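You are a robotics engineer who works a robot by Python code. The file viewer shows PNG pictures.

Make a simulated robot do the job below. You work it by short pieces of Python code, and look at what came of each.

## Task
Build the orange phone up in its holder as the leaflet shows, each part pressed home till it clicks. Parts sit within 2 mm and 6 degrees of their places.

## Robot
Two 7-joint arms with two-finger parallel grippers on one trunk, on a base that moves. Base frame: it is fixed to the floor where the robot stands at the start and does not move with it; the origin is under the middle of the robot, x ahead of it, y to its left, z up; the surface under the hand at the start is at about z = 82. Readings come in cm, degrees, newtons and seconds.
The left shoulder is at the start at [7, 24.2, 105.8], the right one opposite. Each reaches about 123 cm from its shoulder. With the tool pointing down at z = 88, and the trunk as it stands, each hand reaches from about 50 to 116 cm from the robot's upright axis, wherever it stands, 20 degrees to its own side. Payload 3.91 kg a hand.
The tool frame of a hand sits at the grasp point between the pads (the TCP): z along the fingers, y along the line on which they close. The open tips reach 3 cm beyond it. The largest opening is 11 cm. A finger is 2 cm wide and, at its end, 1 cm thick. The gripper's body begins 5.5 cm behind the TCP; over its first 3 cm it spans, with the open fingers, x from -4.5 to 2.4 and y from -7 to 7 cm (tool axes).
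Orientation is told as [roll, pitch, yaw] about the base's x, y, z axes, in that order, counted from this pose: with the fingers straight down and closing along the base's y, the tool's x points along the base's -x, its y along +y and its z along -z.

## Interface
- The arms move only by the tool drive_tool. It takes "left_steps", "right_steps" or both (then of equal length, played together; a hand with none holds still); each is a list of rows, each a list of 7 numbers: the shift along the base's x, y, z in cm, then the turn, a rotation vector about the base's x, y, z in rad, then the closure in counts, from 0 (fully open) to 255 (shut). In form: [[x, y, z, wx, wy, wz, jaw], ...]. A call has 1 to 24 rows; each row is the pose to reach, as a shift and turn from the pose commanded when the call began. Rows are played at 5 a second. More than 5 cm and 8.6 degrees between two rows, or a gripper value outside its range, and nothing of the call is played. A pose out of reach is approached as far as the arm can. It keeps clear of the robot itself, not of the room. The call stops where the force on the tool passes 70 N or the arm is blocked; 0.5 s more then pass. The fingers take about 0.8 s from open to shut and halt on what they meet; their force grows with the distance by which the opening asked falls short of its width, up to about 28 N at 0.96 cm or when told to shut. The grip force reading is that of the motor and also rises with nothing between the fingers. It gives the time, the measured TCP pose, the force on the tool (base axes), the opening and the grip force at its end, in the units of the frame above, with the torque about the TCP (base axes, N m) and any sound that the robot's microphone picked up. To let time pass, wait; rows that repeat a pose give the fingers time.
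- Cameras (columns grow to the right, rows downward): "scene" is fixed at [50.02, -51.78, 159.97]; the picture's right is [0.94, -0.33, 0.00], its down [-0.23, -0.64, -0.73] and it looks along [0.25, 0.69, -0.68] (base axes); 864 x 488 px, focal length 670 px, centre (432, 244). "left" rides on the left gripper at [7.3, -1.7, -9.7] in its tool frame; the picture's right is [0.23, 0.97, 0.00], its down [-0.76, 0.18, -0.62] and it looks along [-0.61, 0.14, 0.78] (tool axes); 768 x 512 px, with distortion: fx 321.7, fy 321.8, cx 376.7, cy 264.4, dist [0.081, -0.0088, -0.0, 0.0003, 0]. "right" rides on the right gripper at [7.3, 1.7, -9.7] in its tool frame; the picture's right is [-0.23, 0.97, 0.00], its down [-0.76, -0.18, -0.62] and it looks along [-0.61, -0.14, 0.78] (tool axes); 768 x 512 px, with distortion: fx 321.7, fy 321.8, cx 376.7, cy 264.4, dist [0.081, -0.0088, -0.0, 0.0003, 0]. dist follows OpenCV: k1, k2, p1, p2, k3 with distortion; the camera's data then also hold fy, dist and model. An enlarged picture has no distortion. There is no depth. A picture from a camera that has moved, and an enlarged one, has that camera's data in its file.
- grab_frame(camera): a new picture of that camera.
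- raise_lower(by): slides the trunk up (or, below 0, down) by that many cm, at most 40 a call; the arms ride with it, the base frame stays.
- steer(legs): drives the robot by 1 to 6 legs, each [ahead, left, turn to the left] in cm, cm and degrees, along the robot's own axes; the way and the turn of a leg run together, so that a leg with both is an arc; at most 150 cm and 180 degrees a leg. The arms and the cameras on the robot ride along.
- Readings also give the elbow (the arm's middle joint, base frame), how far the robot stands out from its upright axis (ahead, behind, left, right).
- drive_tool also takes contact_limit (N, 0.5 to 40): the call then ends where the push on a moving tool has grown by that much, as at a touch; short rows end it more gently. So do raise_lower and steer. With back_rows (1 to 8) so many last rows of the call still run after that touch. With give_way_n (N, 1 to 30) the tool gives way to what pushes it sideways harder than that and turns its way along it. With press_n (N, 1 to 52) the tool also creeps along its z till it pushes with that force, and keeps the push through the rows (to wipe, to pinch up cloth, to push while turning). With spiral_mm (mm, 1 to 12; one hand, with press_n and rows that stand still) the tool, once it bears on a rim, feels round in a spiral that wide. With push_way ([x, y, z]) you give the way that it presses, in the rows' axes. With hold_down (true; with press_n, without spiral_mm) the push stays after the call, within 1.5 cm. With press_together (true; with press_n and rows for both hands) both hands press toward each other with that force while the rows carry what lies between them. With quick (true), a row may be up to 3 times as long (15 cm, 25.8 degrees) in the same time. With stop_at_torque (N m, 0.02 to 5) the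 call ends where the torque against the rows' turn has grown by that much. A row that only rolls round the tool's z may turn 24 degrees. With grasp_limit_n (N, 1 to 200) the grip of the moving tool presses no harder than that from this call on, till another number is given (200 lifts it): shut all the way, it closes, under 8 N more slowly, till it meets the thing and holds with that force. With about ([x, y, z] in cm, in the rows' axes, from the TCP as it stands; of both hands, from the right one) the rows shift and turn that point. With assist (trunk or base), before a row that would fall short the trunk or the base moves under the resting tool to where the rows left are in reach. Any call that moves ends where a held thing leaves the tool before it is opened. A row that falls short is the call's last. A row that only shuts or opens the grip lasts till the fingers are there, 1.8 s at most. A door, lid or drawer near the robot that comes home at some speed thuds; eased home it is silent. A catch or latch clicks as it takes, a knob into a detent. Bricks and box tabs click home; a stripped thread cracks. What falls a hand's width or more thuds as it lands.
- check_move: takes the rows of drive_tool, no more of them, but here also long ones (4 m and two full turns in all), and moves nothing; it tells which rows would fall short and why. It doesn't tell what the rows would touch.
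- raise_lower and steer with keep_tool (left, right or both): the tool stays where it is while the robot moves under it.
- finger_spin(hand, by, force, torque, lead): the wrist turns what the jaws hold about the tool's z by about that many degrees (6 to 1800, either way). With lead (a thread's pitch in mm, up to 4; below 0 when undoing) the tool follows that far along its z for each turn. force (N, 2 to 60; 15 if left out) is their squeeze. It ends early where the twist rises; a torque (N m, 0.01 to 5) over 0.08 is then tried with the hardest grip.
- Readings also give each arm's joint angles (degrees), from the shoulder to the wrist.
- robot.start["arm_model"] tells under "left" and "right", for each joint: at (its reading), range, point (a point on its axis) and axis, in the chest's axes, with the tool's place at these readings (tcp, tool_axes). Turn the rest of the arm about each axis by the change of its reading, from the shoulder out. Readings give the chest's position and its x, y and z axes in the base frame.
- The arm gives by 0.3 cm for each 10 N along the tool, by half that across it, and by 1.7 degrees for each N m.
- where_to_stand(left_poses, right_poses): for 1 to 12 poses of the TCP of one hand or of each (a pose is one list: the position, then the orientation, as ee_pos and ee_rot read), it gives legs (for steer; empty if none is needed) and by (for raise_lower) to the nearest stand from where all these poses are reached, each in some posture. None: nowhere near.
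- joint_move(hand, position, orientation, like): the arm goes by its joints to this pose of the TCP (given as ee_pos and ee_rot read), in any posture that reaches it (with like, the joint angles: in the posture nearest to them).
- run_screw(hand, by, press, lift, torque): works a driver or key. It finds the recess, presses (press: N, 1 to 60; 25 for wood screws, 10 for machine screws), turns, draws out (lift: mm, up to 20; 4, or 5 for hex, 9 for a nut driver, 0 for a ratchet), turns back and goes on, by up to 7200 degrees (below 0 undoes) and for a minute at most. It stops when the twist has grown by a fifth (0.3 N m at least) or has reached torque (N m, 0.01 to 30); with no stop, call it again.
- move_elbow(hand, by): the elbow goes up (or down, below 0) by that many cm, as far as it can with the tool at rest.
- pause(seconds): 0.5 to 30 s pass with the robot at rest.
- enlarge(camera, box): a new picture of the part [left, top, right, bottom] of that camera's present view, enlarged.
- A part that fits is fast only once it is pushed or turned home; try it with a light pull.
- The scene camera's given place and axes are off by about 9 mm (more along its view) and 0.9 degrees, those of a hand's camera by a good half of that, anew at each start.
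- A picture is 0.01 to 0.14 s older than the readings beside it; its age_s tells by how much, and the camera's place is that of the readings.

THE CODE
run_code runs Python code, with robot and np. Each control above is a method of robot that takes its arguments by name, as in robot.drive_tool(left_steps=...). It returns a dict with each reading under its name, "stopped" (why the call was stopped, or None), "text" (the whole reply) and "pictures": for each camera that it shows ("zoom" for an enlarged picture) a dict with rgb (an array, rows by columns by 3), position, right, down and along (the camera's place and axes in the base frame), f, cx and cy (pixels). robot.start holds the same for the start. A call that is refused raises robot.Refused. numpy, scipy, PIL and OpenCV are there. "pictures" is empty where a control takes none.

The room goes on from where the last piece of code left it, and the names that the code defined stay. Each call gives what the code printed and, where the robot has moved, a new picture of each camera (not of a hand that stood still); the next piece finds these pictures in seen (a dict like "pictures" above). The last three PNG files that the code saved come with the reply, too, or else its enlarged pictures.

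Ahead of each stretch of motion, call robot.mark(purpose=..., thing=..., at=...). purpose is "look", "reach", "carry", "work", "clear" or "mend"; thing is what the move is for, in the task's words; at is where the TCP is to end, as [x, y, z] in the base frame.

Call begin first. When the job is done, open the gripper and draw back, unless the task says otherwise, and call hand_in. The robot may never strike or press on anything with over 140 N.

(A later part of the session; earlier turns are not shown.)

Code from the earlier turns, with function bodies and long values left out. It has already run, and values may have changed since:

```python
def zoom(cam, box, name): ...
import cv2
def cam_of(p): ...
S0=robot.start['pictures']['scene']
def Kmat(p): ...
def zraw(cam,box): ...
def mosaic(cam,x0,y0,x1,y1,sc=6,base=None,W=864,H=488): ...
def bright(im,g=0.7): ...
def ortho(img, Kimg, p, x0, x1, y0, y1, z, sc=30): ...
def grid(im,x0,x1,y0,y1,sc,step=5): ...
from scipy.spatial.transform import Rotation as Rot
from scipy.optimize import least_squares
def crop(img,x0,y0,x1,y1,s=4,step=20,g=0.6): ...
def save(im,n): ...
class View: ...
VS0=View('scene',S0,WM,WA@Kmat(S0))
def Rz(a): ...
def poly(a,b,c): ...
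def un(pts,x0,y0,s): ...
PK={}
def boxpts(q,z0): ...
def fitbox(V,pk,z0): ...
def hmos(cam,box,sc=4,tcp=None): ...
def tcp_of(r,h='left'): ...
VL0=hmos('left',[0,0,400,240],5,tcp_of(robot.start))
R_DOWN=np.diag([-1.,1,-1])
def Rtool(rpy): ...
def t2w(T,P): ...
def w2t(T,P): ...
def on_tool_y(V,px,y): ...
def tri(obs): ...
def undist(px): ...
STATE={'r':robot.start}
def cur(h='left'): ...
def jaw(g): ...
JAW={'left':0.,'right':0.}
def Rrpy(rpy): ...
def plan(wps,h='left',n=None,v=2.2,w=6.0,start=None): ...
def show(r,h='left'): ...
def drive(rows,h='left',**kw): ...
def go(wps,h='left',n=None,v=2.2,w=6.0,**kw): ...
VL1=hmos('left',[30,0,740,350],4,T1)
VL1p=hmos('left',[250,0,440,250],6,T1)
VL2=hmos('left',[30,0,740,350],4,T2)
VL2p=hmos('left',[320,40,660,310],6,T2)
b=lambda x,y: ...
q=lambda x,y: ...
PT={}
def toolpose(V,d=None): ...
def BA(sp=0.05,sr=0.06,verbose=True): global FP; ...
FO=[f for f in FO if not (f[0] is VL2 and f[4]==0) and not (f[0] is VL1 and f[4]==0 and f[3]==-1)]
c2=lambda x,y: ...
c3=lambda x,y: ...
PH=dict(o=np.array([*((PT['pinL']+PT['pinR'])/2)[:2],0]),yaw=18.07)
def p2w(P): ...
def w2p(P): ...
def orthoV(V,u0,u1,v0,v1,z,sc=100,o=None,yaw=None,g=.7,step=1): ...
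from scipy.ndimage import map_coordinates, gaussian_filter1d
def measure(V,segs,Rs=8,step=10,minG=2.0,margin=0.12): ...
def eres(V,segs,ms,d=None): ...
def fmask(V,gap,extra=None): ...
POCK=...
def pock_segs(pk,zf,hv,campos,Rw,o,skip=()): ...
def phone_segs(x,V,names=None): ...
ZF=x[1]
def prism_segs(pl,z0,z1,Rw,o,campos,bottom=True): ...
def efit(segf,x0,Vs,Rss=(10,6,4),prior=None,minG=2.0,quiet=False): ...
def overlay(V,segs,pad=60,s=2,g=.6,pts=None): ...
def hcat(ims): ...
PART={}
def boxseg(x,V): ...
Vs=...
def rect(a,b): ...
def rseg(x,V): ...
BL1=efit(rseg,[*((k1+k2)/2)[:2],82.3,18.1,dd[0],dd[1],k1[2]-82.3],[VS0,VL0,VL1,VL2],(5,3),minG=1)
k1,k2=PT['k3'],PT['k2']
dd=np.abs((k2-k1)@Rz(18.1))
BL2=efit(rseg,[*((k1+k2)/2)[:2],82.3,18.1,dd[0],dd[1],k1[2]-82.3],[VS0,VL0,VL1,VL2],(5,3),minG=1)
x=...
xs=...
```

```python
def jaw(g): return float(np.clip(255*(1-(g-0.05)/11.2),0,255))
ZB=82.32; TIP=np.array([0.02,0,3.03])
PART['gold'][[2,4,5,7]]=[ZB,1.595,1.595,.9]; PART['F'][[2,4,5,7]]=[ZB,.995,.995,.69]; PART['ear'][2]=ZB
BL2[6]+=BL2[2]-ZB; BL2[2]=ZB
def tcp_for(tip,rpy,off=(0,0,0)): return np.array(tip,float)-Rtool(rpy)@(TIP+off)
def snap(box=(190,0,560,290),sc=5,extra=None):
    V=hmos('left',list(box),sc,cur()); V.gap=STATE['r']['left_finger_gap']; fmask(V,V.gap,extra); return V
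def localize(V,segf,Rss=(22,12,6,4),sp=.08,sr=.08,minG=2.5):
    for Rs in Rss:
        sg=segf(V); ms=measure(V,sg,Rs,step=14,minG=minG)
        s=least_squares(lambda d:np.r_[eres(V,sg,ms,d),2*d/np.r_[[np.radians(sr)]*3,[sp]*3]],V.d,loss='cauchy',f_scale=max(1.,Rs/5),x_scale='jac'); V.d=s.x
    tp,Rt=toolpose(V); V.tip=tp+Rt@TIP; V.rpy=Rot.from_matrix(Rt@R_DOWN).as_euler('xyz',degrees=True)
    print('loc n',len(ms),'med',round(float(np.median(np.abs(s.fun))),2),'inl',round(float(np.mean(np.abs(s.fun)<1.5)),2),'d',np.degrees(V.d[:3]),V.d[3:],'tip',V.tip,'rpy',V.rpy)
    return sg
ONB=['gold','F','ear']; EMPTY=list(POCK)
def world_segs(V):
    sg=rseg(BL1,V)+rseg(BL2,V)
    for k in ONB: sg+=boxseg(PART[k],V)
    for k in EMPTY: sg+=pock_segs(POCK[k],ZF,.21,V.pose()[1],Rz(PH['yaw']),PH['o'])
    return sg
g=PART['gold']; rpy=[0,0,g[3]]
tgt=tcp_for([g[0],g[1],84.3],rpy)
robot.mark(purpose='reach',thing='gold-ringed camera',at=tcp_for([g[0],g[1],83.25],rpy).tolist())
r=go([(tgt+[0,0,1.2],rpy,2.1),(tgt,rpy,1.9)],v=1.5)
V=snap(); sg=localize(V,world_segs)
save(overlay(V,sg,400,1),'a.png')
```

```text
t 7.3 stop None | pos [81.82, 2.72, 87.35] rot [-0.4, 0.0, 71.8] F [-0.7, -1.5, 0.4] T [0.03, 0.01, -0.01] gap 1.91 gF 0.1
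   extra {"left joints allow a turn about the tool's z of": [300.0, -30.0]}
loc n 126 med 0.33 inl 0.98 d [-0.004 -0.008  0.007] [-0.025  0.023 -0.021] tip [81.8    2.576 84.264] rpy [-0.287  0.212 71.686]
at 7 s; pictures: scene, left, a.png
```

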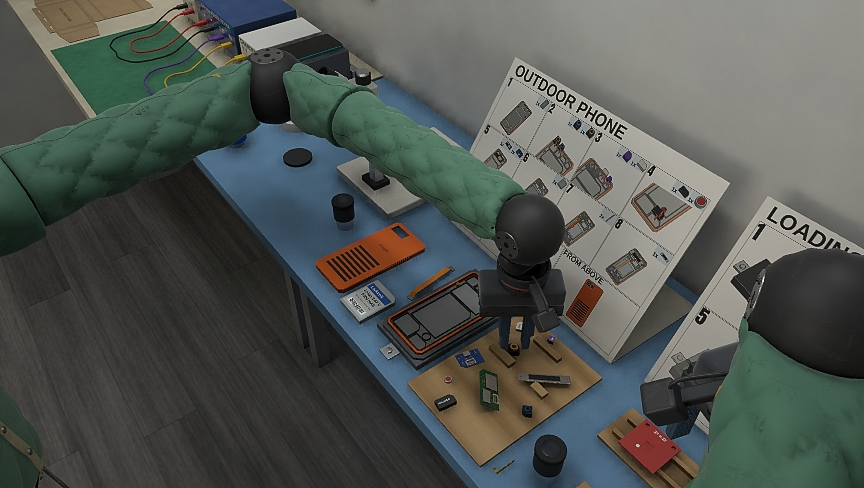

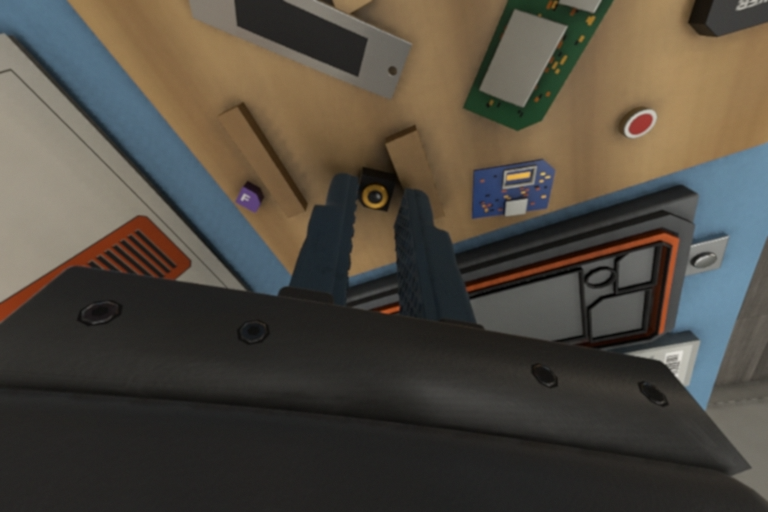

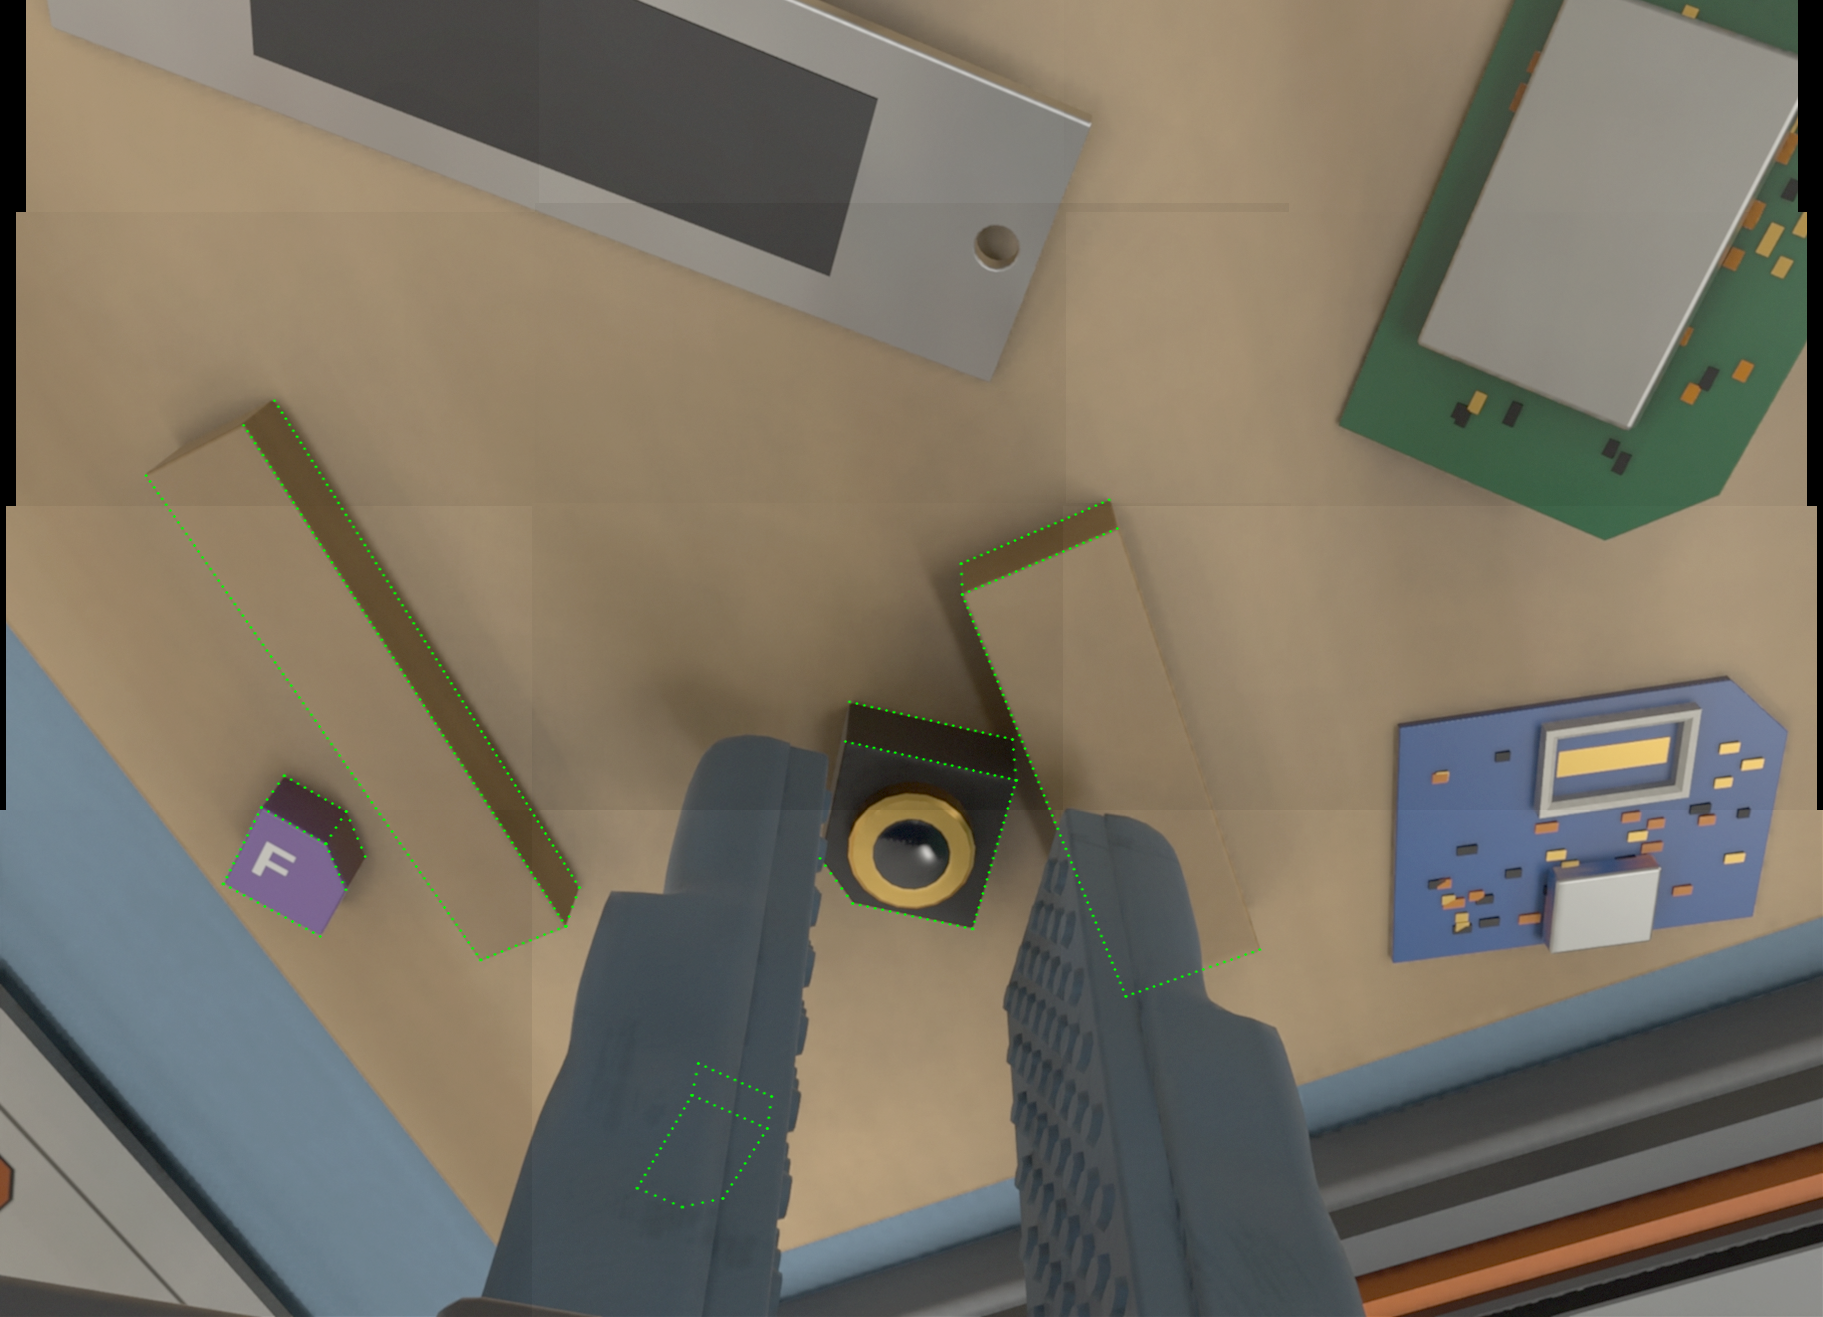

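```python
V3=hmos('left',[170,0,768,350],5,cur()); V3.d=V.d.copy(); V3.gap=V.gap; fmask(V3,V.gap)
def vstart(V): return toolpose(V)[0],V.rpy
def vgo(V,wps,n=None,v=2.2,w=6.0,tail=None,**kw):
    rows=plan(wps,'left',n,v,w,start=vstart(V))
    for g_ in (tail or []): rows.append(rows[-1][:6]+[jaw(g_)])
    return drive(rows,**kw)
def sview(P,half=40):
    c=View('scene',S0).proj(P)[0]; w=72;h=40.67
    p=zraw('scene',[float(c[0]-w),float(c[1]-h),float(c[0]+w),float(c[1]+h)]); return View('scene',p)
r=vgo(V,[(tcp_for([g[0],g[1],83.26],rpy),rpy,1.9)],n=3,tail=[0],grasp_limit_n=9)
V=snap(); ONB=['F','ear']; sg=localize(V,world_segs)
S=sview(V.tip)
save(hcat([overlay(V,boxseg(PART['gold'],V),130,2),overlay(S,boxseg(PART['gold'],S),80,3)]),'a.png')
```

```text
t 9.2 stop None | pos [82.06, 2.61, 86.56] rot [0.1, 0.0, 71.6] F [-0.5, -0.7, 1.1] T [0.04, 0.02, 0.0] gap 1.05 gF 11.6
   extra {"left joints allow a turn about the tool's z of": [300.0, -30.0]}
loc n 109 med 0.4 inl 0.98 d [-0.012 -0.     0.007] [-0.019  0.025 -0.079] tip [82.025  2.672 83.352] rpy [-0.041 -0.014 71.568]
at 9 s; pictures: scene, left, a.png
```

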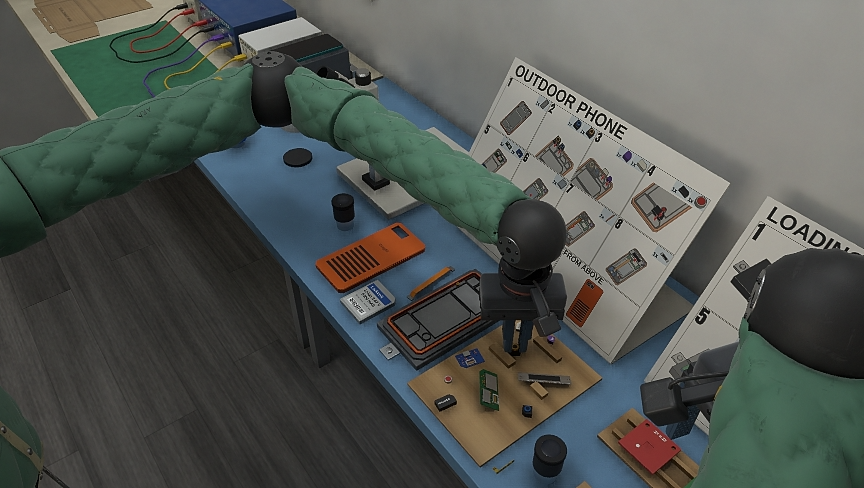

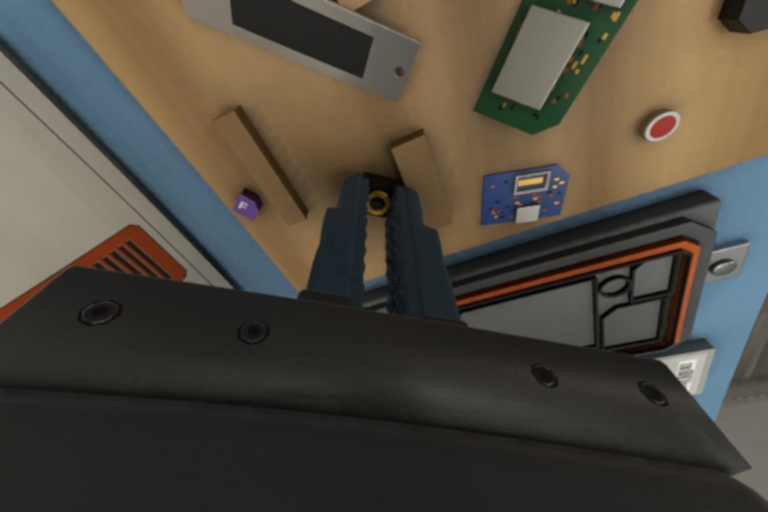

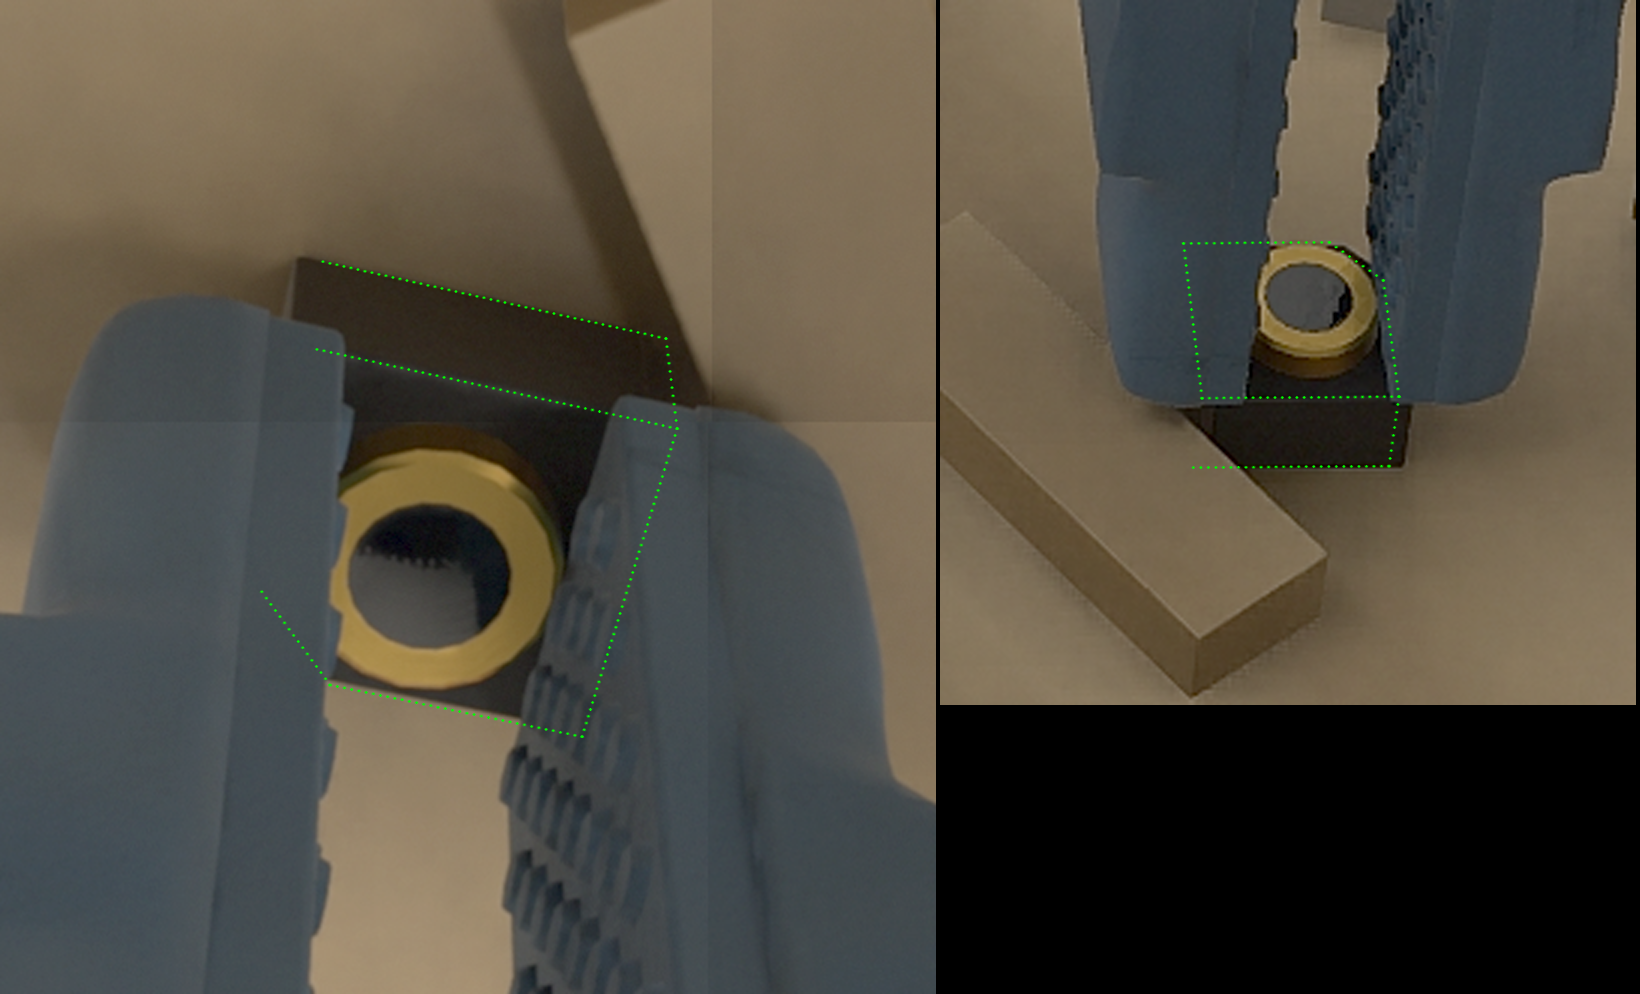

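```python
def circ_segs(c,rad,Rw,n=14,bright_in=None):
    a=np.linspace(0,2*np.pi,n+1); rr=rad/np.cos(np.pi/n)**.62; P=np.c_[rr*np.cos(a),rr*np.sin(a),0*a]@Rw.T+c
    return [(P[i],P[i+1],None if bright_in is None else bright_in*(c-(P[i]+P[i+1])/2)/rad) for i in range(n)]
xr=efit(lambda x,V:circ_segs(x[:3],x[3],np.eye(3),bright_in=-1),[*PT['lens'],.34],[VS0,VL1,VL2,V3],(5,3)); print('lens ring',xr)
DIM={k:PART[k][4:8].copy() for k in PART}
def model(k,Rw,o,V):
    a,b_,c,h=DIM[k]; sg=prism_segs(poly(a,b_,c),0,h,Rw,o,V.pose()[1])
    if k in RING: sg+=circ_segs(o+Rw@[0,0,RING[k][0]],RING[k][1],Rw,bright_in=-1)
    return sg
RING={'gold':(xr[2]-ZB,xr[3])}
def fmask2(V,gap,HV=None,dil=5):
    tp,Rt=toolpose(HV or V); m=np.zeros(V.img.shape[:2],np.uint8)
    for sg in (-1,1):
        for (z0,z1,th,w) in ((0,3.03,1.08,.98),(-5.5,.6,1.7,1.05)):
            P=np.array([[x+.02,sg*y,z] for x in (-w,w) for y in (gap/2,gap/2+th) for z in (z0,z1)])@Rt.T+tp
            cv2.fillConvexPoly(m,cv2.convexHull(V.proj(P).astype(np.int32)),1)
    V.mask=cv2.dilate(m,np.ones((dil,dil),np.uint8))
def fitpose(k,x0,Vs,sig=(.1,.1,.1,3,3,3),Rss=(10,6,4),minG=1.5):
    """x = pos(3), rpy(3)"""
    x0=np.array(x0,float)
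    return efit(lambda x,V:model(k,Rrpy(x[3:]).as_matrix(),x[:3],V),x0,Vs,Rss,prior=lambda x:np.repeat((x-x0)/sig,4)*.5,minG=minG)
def to_hand(V,x):
    tp,Rt=toolpose(V); return Rt.T@(x[:3]-tp),Rt.T@Rrpy(x[3:]).as_matrix()
def from_hand(V,H):
    tp,Rt=toolpose(V); return np.r_[tp+Rt@H[0],Rot.from_matrix(Rt@H[1]).as_euler('xyz',degrees=True)]
def tcp_place(H,pos,rpy):
    Rt=Rrpy(rpy).as_matrix()@H[1].T; return np.array(pos)-Rt@H[0],Rot.from_matrix(Rt@R_DOWN).as_euler('xyz',degrees=True)
fmask2(V,V.gap); fmask2(S,V.gap,V,3)
x=fitpose('gold',[g[0]+.1,g[1]-.03,ZB,0,0,g[3]],[V,S],sig=(.1,.1,.01,.2,.2,3)); print(x)
H=to_hand(V,x); print(H[0])
def slot(k,dz=0,du=0,dv=0): return p2w([POCK[k][0]+du,POCK[k][1]+dv,ZF+dz])[0]
Y=PH['yaw']
robot.mark(purpose='carry',thing='gold-ringed camera',at=tcp_place(H,slot('gold'),[0,0,Y])[0].tolist())
p0,e0=vstart(V); p1,e1=tcp_place(H,slot('gold',.7),[0,0,Y])
def arc(p0,e0,p1,e1,zc,g=None,up=1.0,dn=.8):
    e0=np.array(e0,float);e1=np.array(e1,float); w=[(p0+[0,0,up],e0,None)]
    for t,hh in ((.06,.65),(.2,1),(.8,1),(.94,.65)):
        p=p0+(p1-p0)*t; zb=(p0[2]+up if t<.5 else p1[2]+dn); p[2]=zb+(max(zc,zb)-zb)*hh; w.append((p,e0+(e1-e0)*t,g if t>.5 else None))
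    return w+[(p1+[0,0,dn],e1,None),(p1,e1,None)]
r=vgo(V,arc(p0,e0,p1,e1,p1[2]+1.8),v=1.8,tail=[0])
def held_view(k,H,sig=(.08,.05,.04,3,1,3),wf=None,box=(190,0,560,290),useS=True,Rss=(10,6,4)):
    V=snap(box); x0=from_hand(V,H); Rw=Rrpy(x0[3:]).as_matrix()
    a,b_,c,h=DIM[k]; hull=np.array([[*p_,z] for p_ in rect(a+.1,b_+.1) for z in (-.05,h+.05)])@Rw.T+x0[:3]
    fmask(V,V.gap,[hull]); sg=localize(V,wf or world_segs)
    S=sview(V.tip); fmask2(V,V.gap); fmask2(S,V.gap,V,3)
    x=fitpose(k,from_hand(V,H),[V,S] if useS else [V],sig,Rss); H2=to_hand(V,x)
    print('part',x,'in hand',H2[0],'moved',H2[0]-H[0],np.degrees(Rot.from_matrix(H2[1]@H[1].T).as_rotvec()))
    if k in POCK: print('offset from seat (u,v,z)',w2p(x[:3])[0]-[*POCK[k][:2],ZF],'yaw',round(x[5]-Y,2))
    return V,S,x,H2
def pic(k,V,S,x,n='a.png',pad=130,s=1.6):
    f_=lambda V:model(k,Rrpy(x[3:]).as_matrix(),x[:3],V)+(pock_segs(POCK[k],ZF,.21,V.pose()[1],Rz(Y),PH['o']) if k in EMPTY and np.linalg.norm(slot(k)-x[:3])<3 else [])
    save(hcat([overlay(V,f_(V),pad,s),overlay(S,f_(S),pad//2,s*2)]),n)
V,S,x,H=held_view('gold',H); pic('gold',V,S,x)
```

```text
n [12, 28, 25, 28] med 0.14 inl 0.97
lens ring [81.912  2.684 83.538  0.354]
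  n [54, 25] med 0.22 inl 0.89
[82.026  2.653 82.288  0.    -0.119 71.954]
[ 0.038 -0.006  4.093]
t 12.0 stop None | pos [81.14, 17.02, 88.17] rot [0.0, 0.4, 18.1] F [-0.2, 0.4, -0.9] T [-0.02, 0.01, -0.02] gap 1.05 gF 12.3
   extra {"left joints allow a turn about the tool's z of": [240.0, -90.0]}
loc n 183 med 0.2 inl 0.98 d [-0.001  0.017 -0.096] [-0.108 -0.011 -0.107] tip [81.054 17.079 85.086] rpy [ 0.029  0.54  18.072]
  n [58, 9] med 0.2 inl 0.97
part [81.033 17.071 84.022  0.235  0.08  18.575] in hand [ 0.033 -0.001  4.094] moved [-0.005  0.005  0.   ] [-0.162 -0.354 -0.118]
offset from seat (u,v,z) [-0.044  0.22   0.57 ] yaw 0.49
at 12 s; pictures: scene, left, a.png
```

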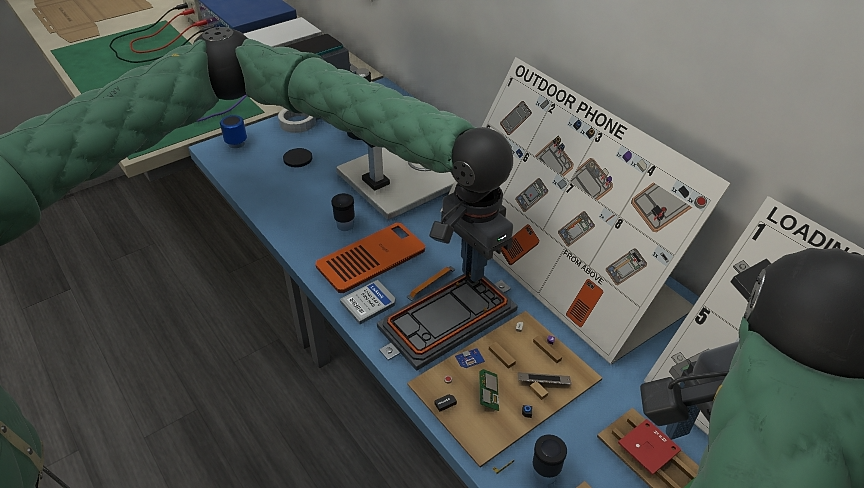

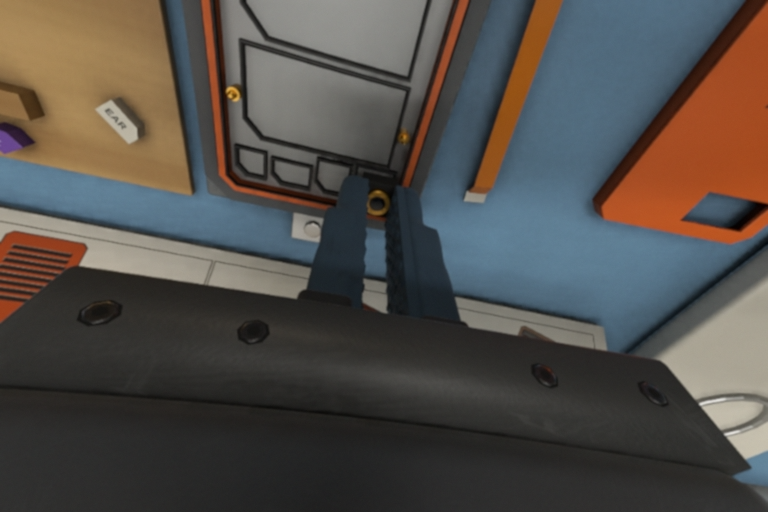

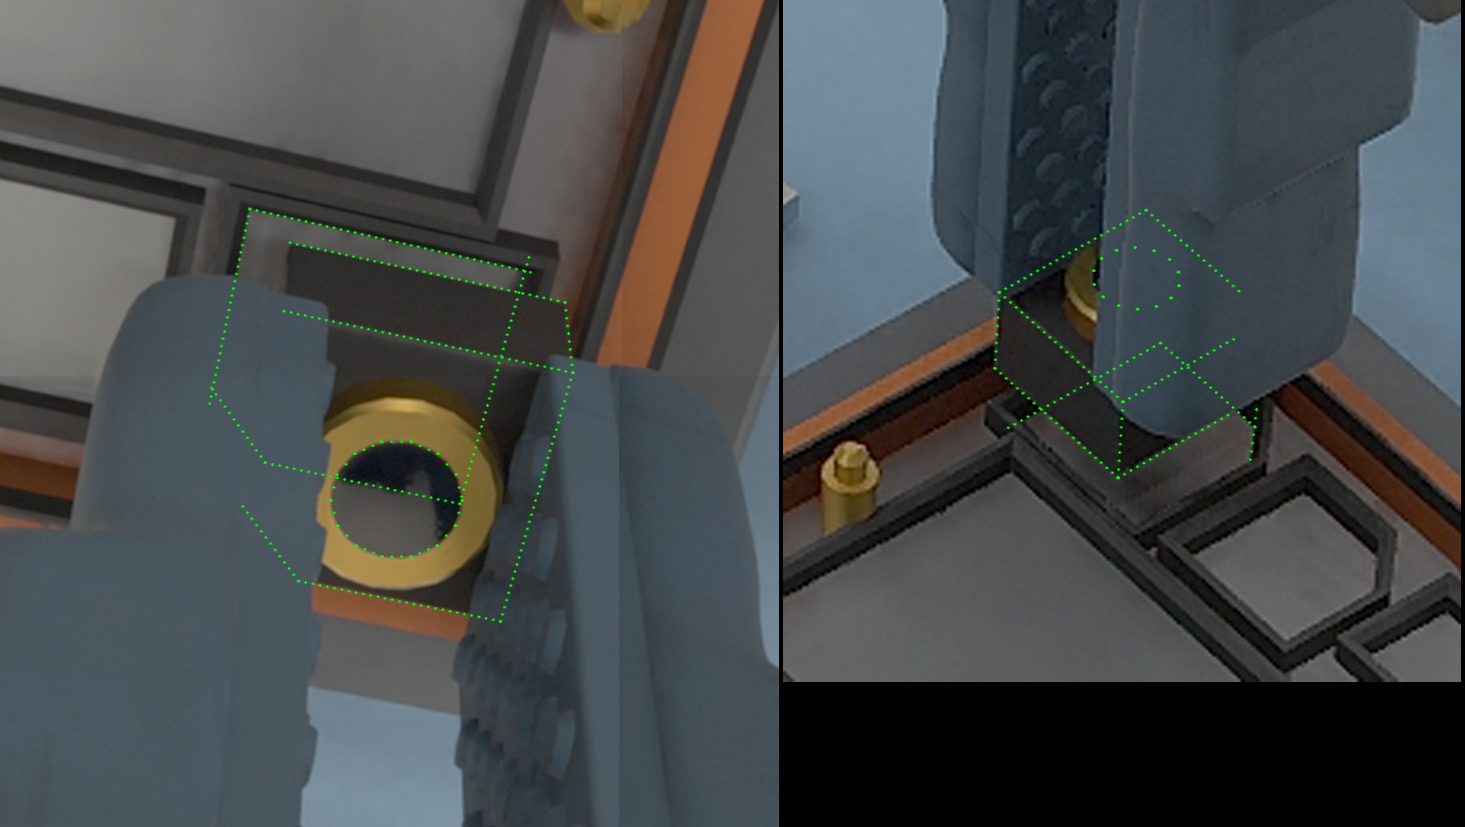

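```python
def pause(s=.6):
    r=robot.pause(seconds=s); STATE['r']=r; show(r); return r
pause(.7)
V,S,x,H=held_view('gold',H); pic('gold',V,S,x,s=1)
```

```text
t 12.7 stop None | pos [81.14, 17.01, 88.2] rot [0.0, 0.4, 18.1] F [-0.4, 0.5, 0.5] T [-0.01, 0.04, 0.01] gap 1.05 gF 11.9
   extra {'left_mean force': [0.02, -0.22, -0.12], 'right_mean force': [-0.02, -0.1, 0.07]}
loc n 184 med 0.2 inl 0.98 d [-0.001  0.015 -0.083] [-0.116 -0.017 -0.099] tip [81.047 17.073 85.117] rpy [ 0.029  0.515 18.136]
  n [59, 9] med 0.23 inl 0.96
part [81.022 17.084 84.052  1.145 -0.03  18.83 ] in hand [0.031 0.018 4.095] moved [-0.002  0.019  0.001] [-0.909 -0.074 -0.198]
offset from seat (u,v,z) [-0.05   0.236  0.6  ] yaw 0.74
at 13 s; pictures: scene, a.png
```

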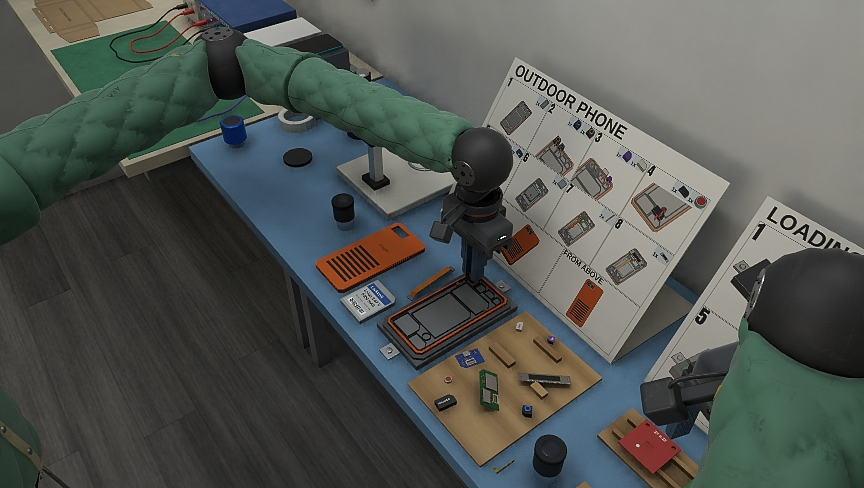

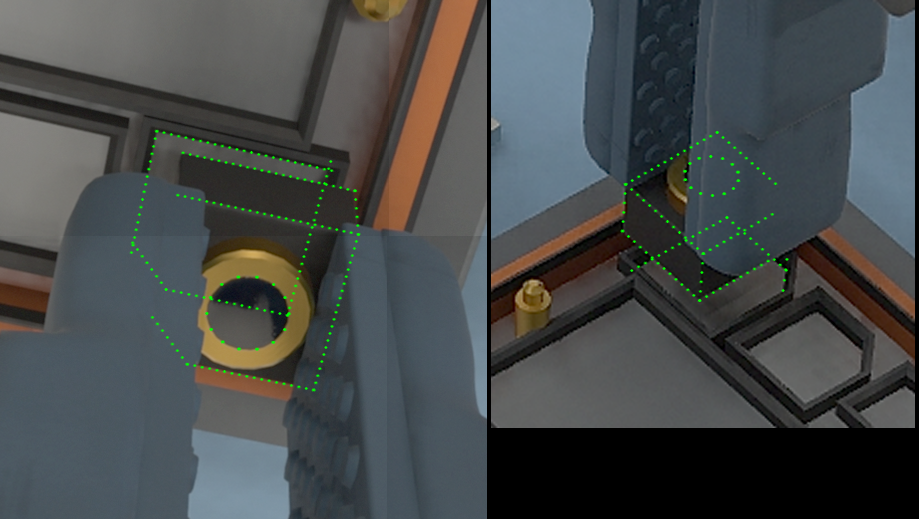

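```python
LOG=[]
def step_to(V,p1,e1,n=3,**kw):
    p0,e0=vstart(V); j0=np.array(STATE['r']['left_joint angles'])
    r=vgo(V,[(p1,e1,None)],n=n,**kw); print('   cmd shift',p1-p0,'drot',np.array(e1)-e0,'dj',np.array(r['left_joint angles'])-j0); return r
p1,e1=tcp_place(H,slot('gold',.32),[0.5,0,Y])
step_to(V,p1,e1)
V,S,x,H=held_view('gold',H); pic('gold',V,S,x,s=1.3)
```

```text
t 13.7 stop None | pos [81.15, 16.82, 88.05] rot [-0.4, 0.3, 17.1] F [-0.3, -0.8, -0.1] T [0.0, 0.01, -0.04] gap 1.05 gF 11.9
   extra {"left joints allow a turn about the tool's z of": [240.0, -100.0]}
   cmd shift [ 0.109 -0.165 -0.28 ] drot [-0.645  0.022 -0.747] dj [-0.3 -0.2  0.2 -0.1  0.   0.4 -1. ]
loc n 179 med 0.22 inl 0.99 d [0.002 0.004 0.066] [-0.003 -0.003 -0.009] tip [81.174 16.81  84.937] rpy [-0.49   0.548 17.113]
  n [57, 8] med 0.15 inl 0.96
part [81.14  16.787 83.928  0.043 -0.392 17.367] in hand [ 0.05  -0.004  4.04 ] moved [ 0.018 -0.022 -0.055] [ 0.576 -0.403  0.455]
offset from seat (u,v,z) [-0.03  -0.083  0.475] yaw -0.72
at 14 s; pictures: scene, a.png
```

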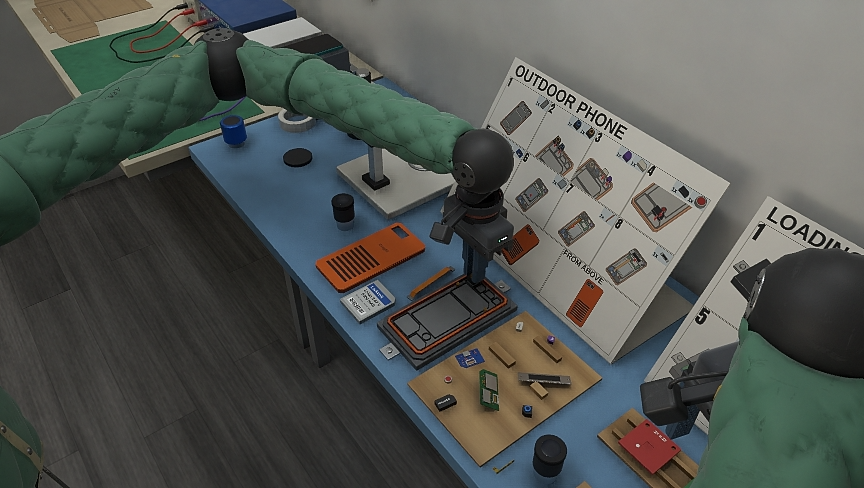

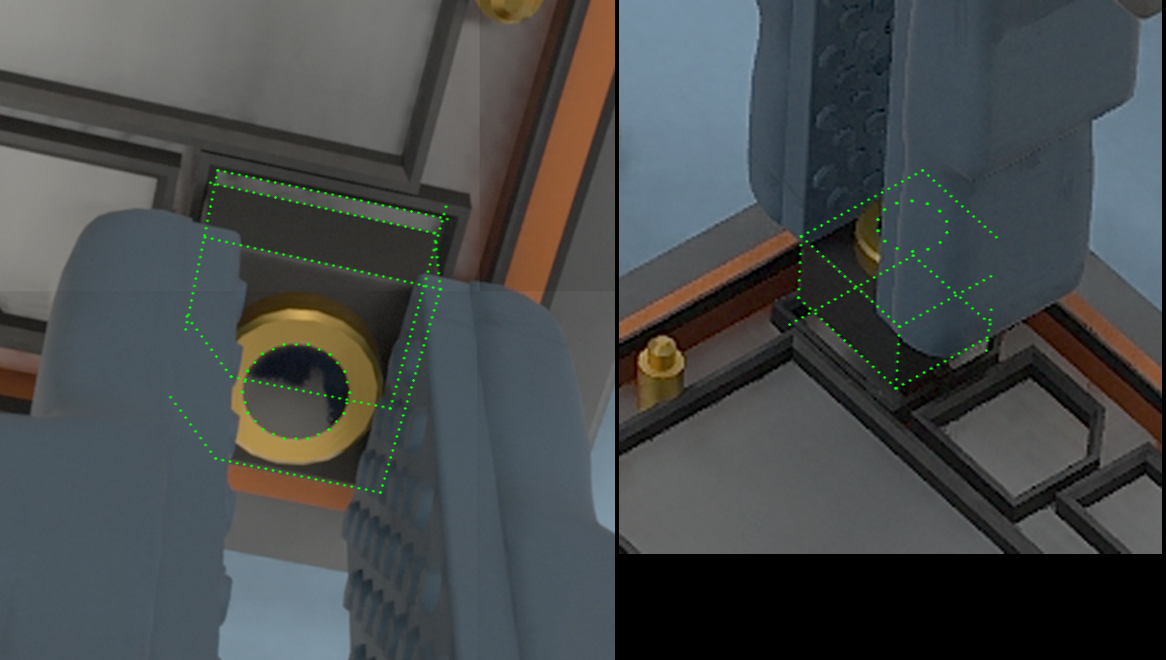

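```python
def insert(V,H,k,dz_end=-.05,first=.08,gain=1.0,cl=4,rot=True,target=None,ds=.09,j=None):
    x=from_hand(V,H); p0,e0=vstart(V); tg=slot(k) if target is None else target
    dyaw=(Y-x[5])*.8 if rot else 0
    dp=(tg-(p0+Rz(dyaw)@(x[:3]-p0))); lat=dp[:2]*gain; tot=dp[2]+dz_end
    zs=np.r_[-first*.5,np.linspace(-first,tot,max(2,int(np.ceil((-tot-first)/ds))+1))]
    rows=[[float(lat[0]),float(lat[1]),float(z),0,0,float(np.radians(dyaw)),JAW['left'] if j is None else j] for z in zs]
    print('lat',lat,'down',tot); return drive(rows,contact_limit=cl)
insert(V,H,'gold',gain=.9)
V,S,x,H=held_view('gold',H); pic('gold',V,S,x,s=1.3)
```

```text
lat [0.002 0.08 ] down -0.5254686798801089
t 15.6 stop stopped in row 7 (left hand): the force on the tool changed by as much as was asked; the commanded pose now lies on the row's line, as far along as the tool got | pos [81.18, 16.92, 87.54] rot [-0.7, 0.2, 17.6] F [-2.4, -1.2, -2.1] T [-0.01, 0.09, -0.01] gap 1.05 gF 11.9
   extra {"left joints allow a turn about the tool's z of": [240.0, -90.0], 'heard': 'snap', 'stopped in row 7 (left hand)': "the force on the tool changed by as much as was asked; the commanded pose now lies on the row's line, as far along as the tool got"}
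   !! heard: snap
loc n 178 med 0.22 inl 1.0 d [-0.002  0.026  0.016] [-0.03   0.007  0.024] tip [81.196 16.895 84.488] rpy [-0.71   0.29  17.603]
  n [60, 9] med 0.25 inl 0.96
part [81.172 16.895 83.441 -0.023 -0.515 18.132] in hand [0.037 0.02  4.077] moved [-0.012  0.023  0.037] [-0.153  0.132 -0.275]
offset from seat (u,v,z) [ 0.034  0.009 -0.011] yaw 0.04
at 16 s; pictures: scene, left, a.png
```

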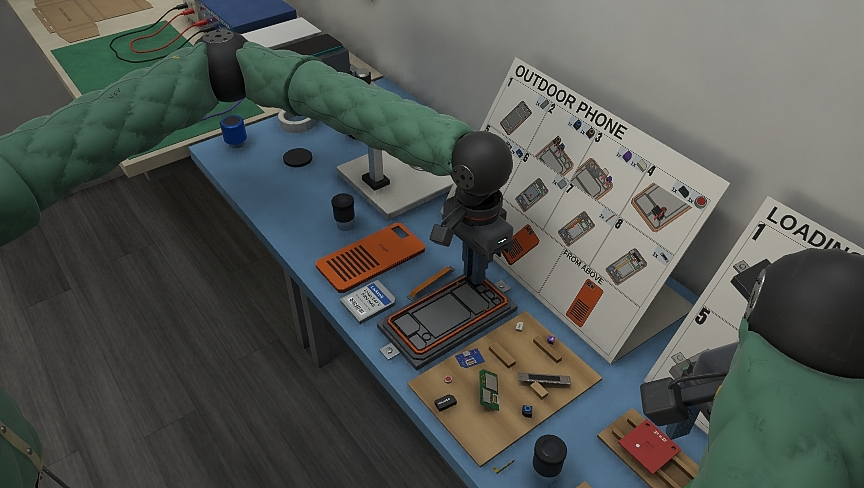

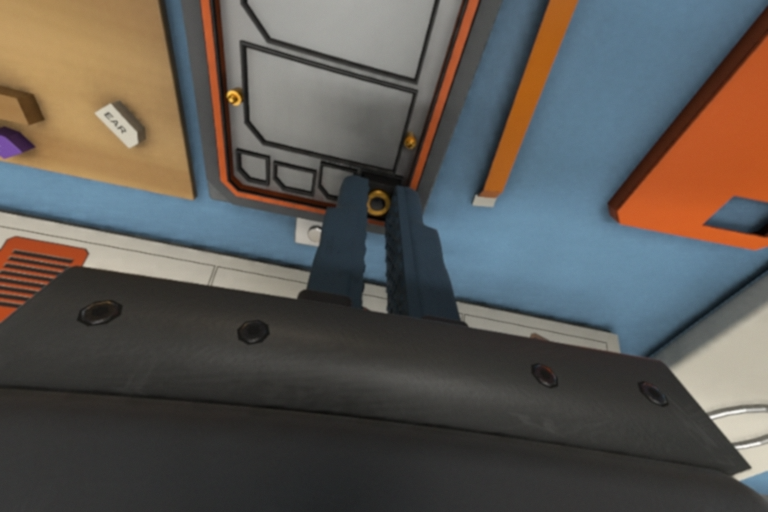

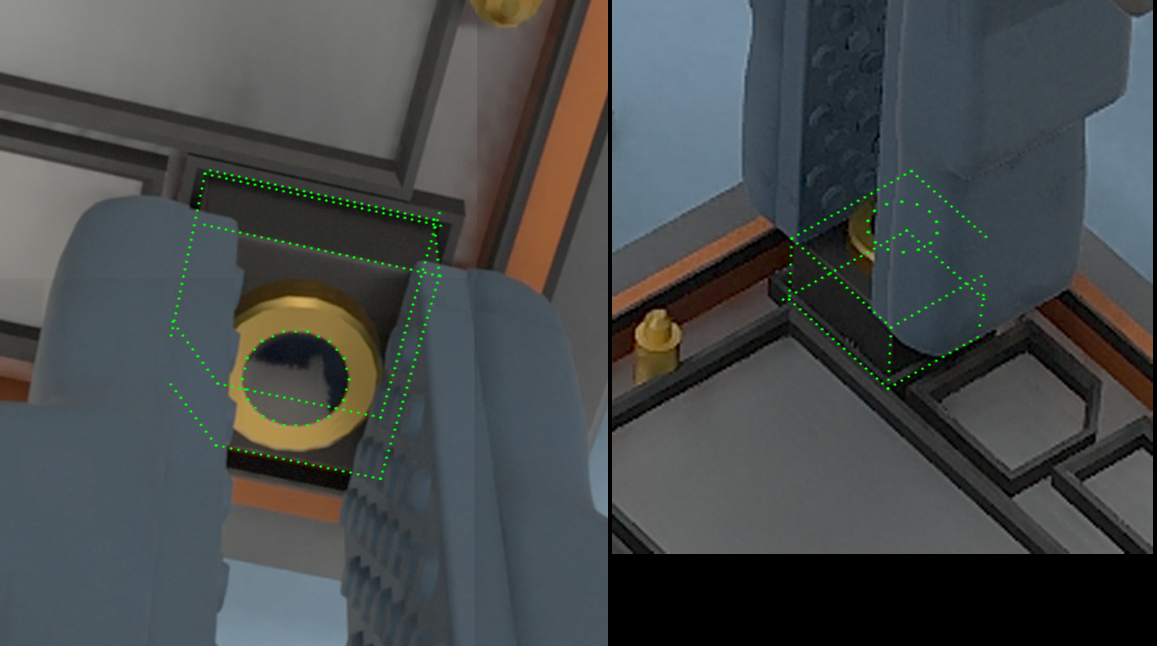

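```python
print(STATE['r']['left_joint angles'])
for k in ('blue','spk'):
    q0,e=fitbox(VS0,PK[k],ZB); x_=efit(boxseg,[q0[0],q0[1],ZB,*q0[2:]],[VS0],(4,3),prior=lambda x:np.repeat((x[2]-ZB)/.001,4)); x_[3]=(x_[3]+180)%360-180; PART[k]=x_; print(k,x_)
DIM['blue']=np.array([1.295,1.295,.4,.9]); DIM['spk']=np.array([1.495,2.695,.5,.8])
bl=PART['blue']
xr=efit(lambda x,V:circ_segs(np.array([x[0],x[1],ZB+1.218]),x[2],np.eye(3),n=10,bright_in=-1),[bl[0],bl[1],.28],[VS0],(4,3)); print(xr)
RING['blue']=(1.218,xr[2])
EMPTY.remove('gold'); ONB=['F','ear','blue','spk']
def release(V,gap,up=1.2,wait=3):
    rows=[[0,0,0,0,0,0,jaw(gap)]]+[[0,0,float(z),0,0,0,jaw(gap)] for z in (.15*up,.5*up,up)]
    r=drive(rows); p0,e0=vstart(V); return p0+[0,0,up],e0
def fgo(st,wps,**kw):
    tail=kw.pop('tail',None); rows=plan(wps,'left',kw.pop('n',None),kw.pop('v',2.2),kw.pop('w',6.5),start=st)
    for g_ in (tail or []): rows.append(rows[-1][:6]+[jaw(g_)])
    return drive(rows,**kw)
robot.mark(purpose='clear',thing='gold-ringed camera',at=(vstart(V)[0]+[0,0,1.2]).tolist())
st=release(V,1.7)
rpy=[0,0,-36]; p1=tcp_for([bl[0],bl[1],84.1],rpy)
robot.mark(purpose='reach',thing='blue-ringed camera',at=tcp_for([bl[0],bl[1],83.3],rpy).tolist())
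fgo(st,arc(*st,p1,rpy,st[0][2]+1.5,up=.3))
V=snap((100,0,768,330)); sg=localize(V,world_segs); V4=V
save(cv2.resize(overlay(V,sg,900,1),None,fx=.55,fy=.55,interpolation=cv2.INTER_AREA),'a.png')
S=sview(slot('gold')); xg=fitpose('gold',[*slot('gold'),0,0,Y],[S],(.02,.02,.1,1,1,2),(5,3)); print(xg[:3]-slot('gold'),xg[3:])
save(overlay(S,model('gold',Rz(Y),slot('gold'),S),80,3),'b.png')
```

```text
[91.2, 41.4, -90.0, 98.7, 90.9, -89.7, 74.9]
  n [20] med 0.08 inl 0.96
blue [  79.907   -7.852   82.32  -117.654    1.352   -0.      -0.906    0.887]
  n [52] med 0.02 inl 1.0
spk [69.391 -2.604 82.32  98.847  1.489  2.697  0.499  0.794]
  n [7] med 0.56 inl 0.71
[79.965 -7.847  0.316]
t 17.0 stop None | pos [81.3, 16.94, 88.76] rot [-0.7, 0.2, 17.6] F [0.0, -0.1, -0.4] T [-0.03, -0.02, -0.02] gap 1.65 gF 0.0
   extra {"left joints allow a turn about the tool's z of": [240.0, -100.0]}
t 20.2 stop None | pos [80.02, -7.91, 87.18] rot [0.3, 0.0, -35.9] F [-0.5, -1.0, -0.3] T [-0.01, 0.0, 0.01] gap 1.65 gF 0.0
   extra {"left joints allow a turn about the tool's z of": [200.0, -130.0]}
loc n 218 med 0.6 inl 0.77 d [-0.054 -0.022 -0.138] [ 0.041  0.024 -0.086] tip [79.916 -7.959 84.154] rpy [  0.089  -0.06  -36.002]
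  n [28] med 0.15 inl 0.77
[ 0.028 -0.006  0.016] [ 0.193  0.017 17.622]
at 20 s; pictures: scene, left, a.png, b.png
```

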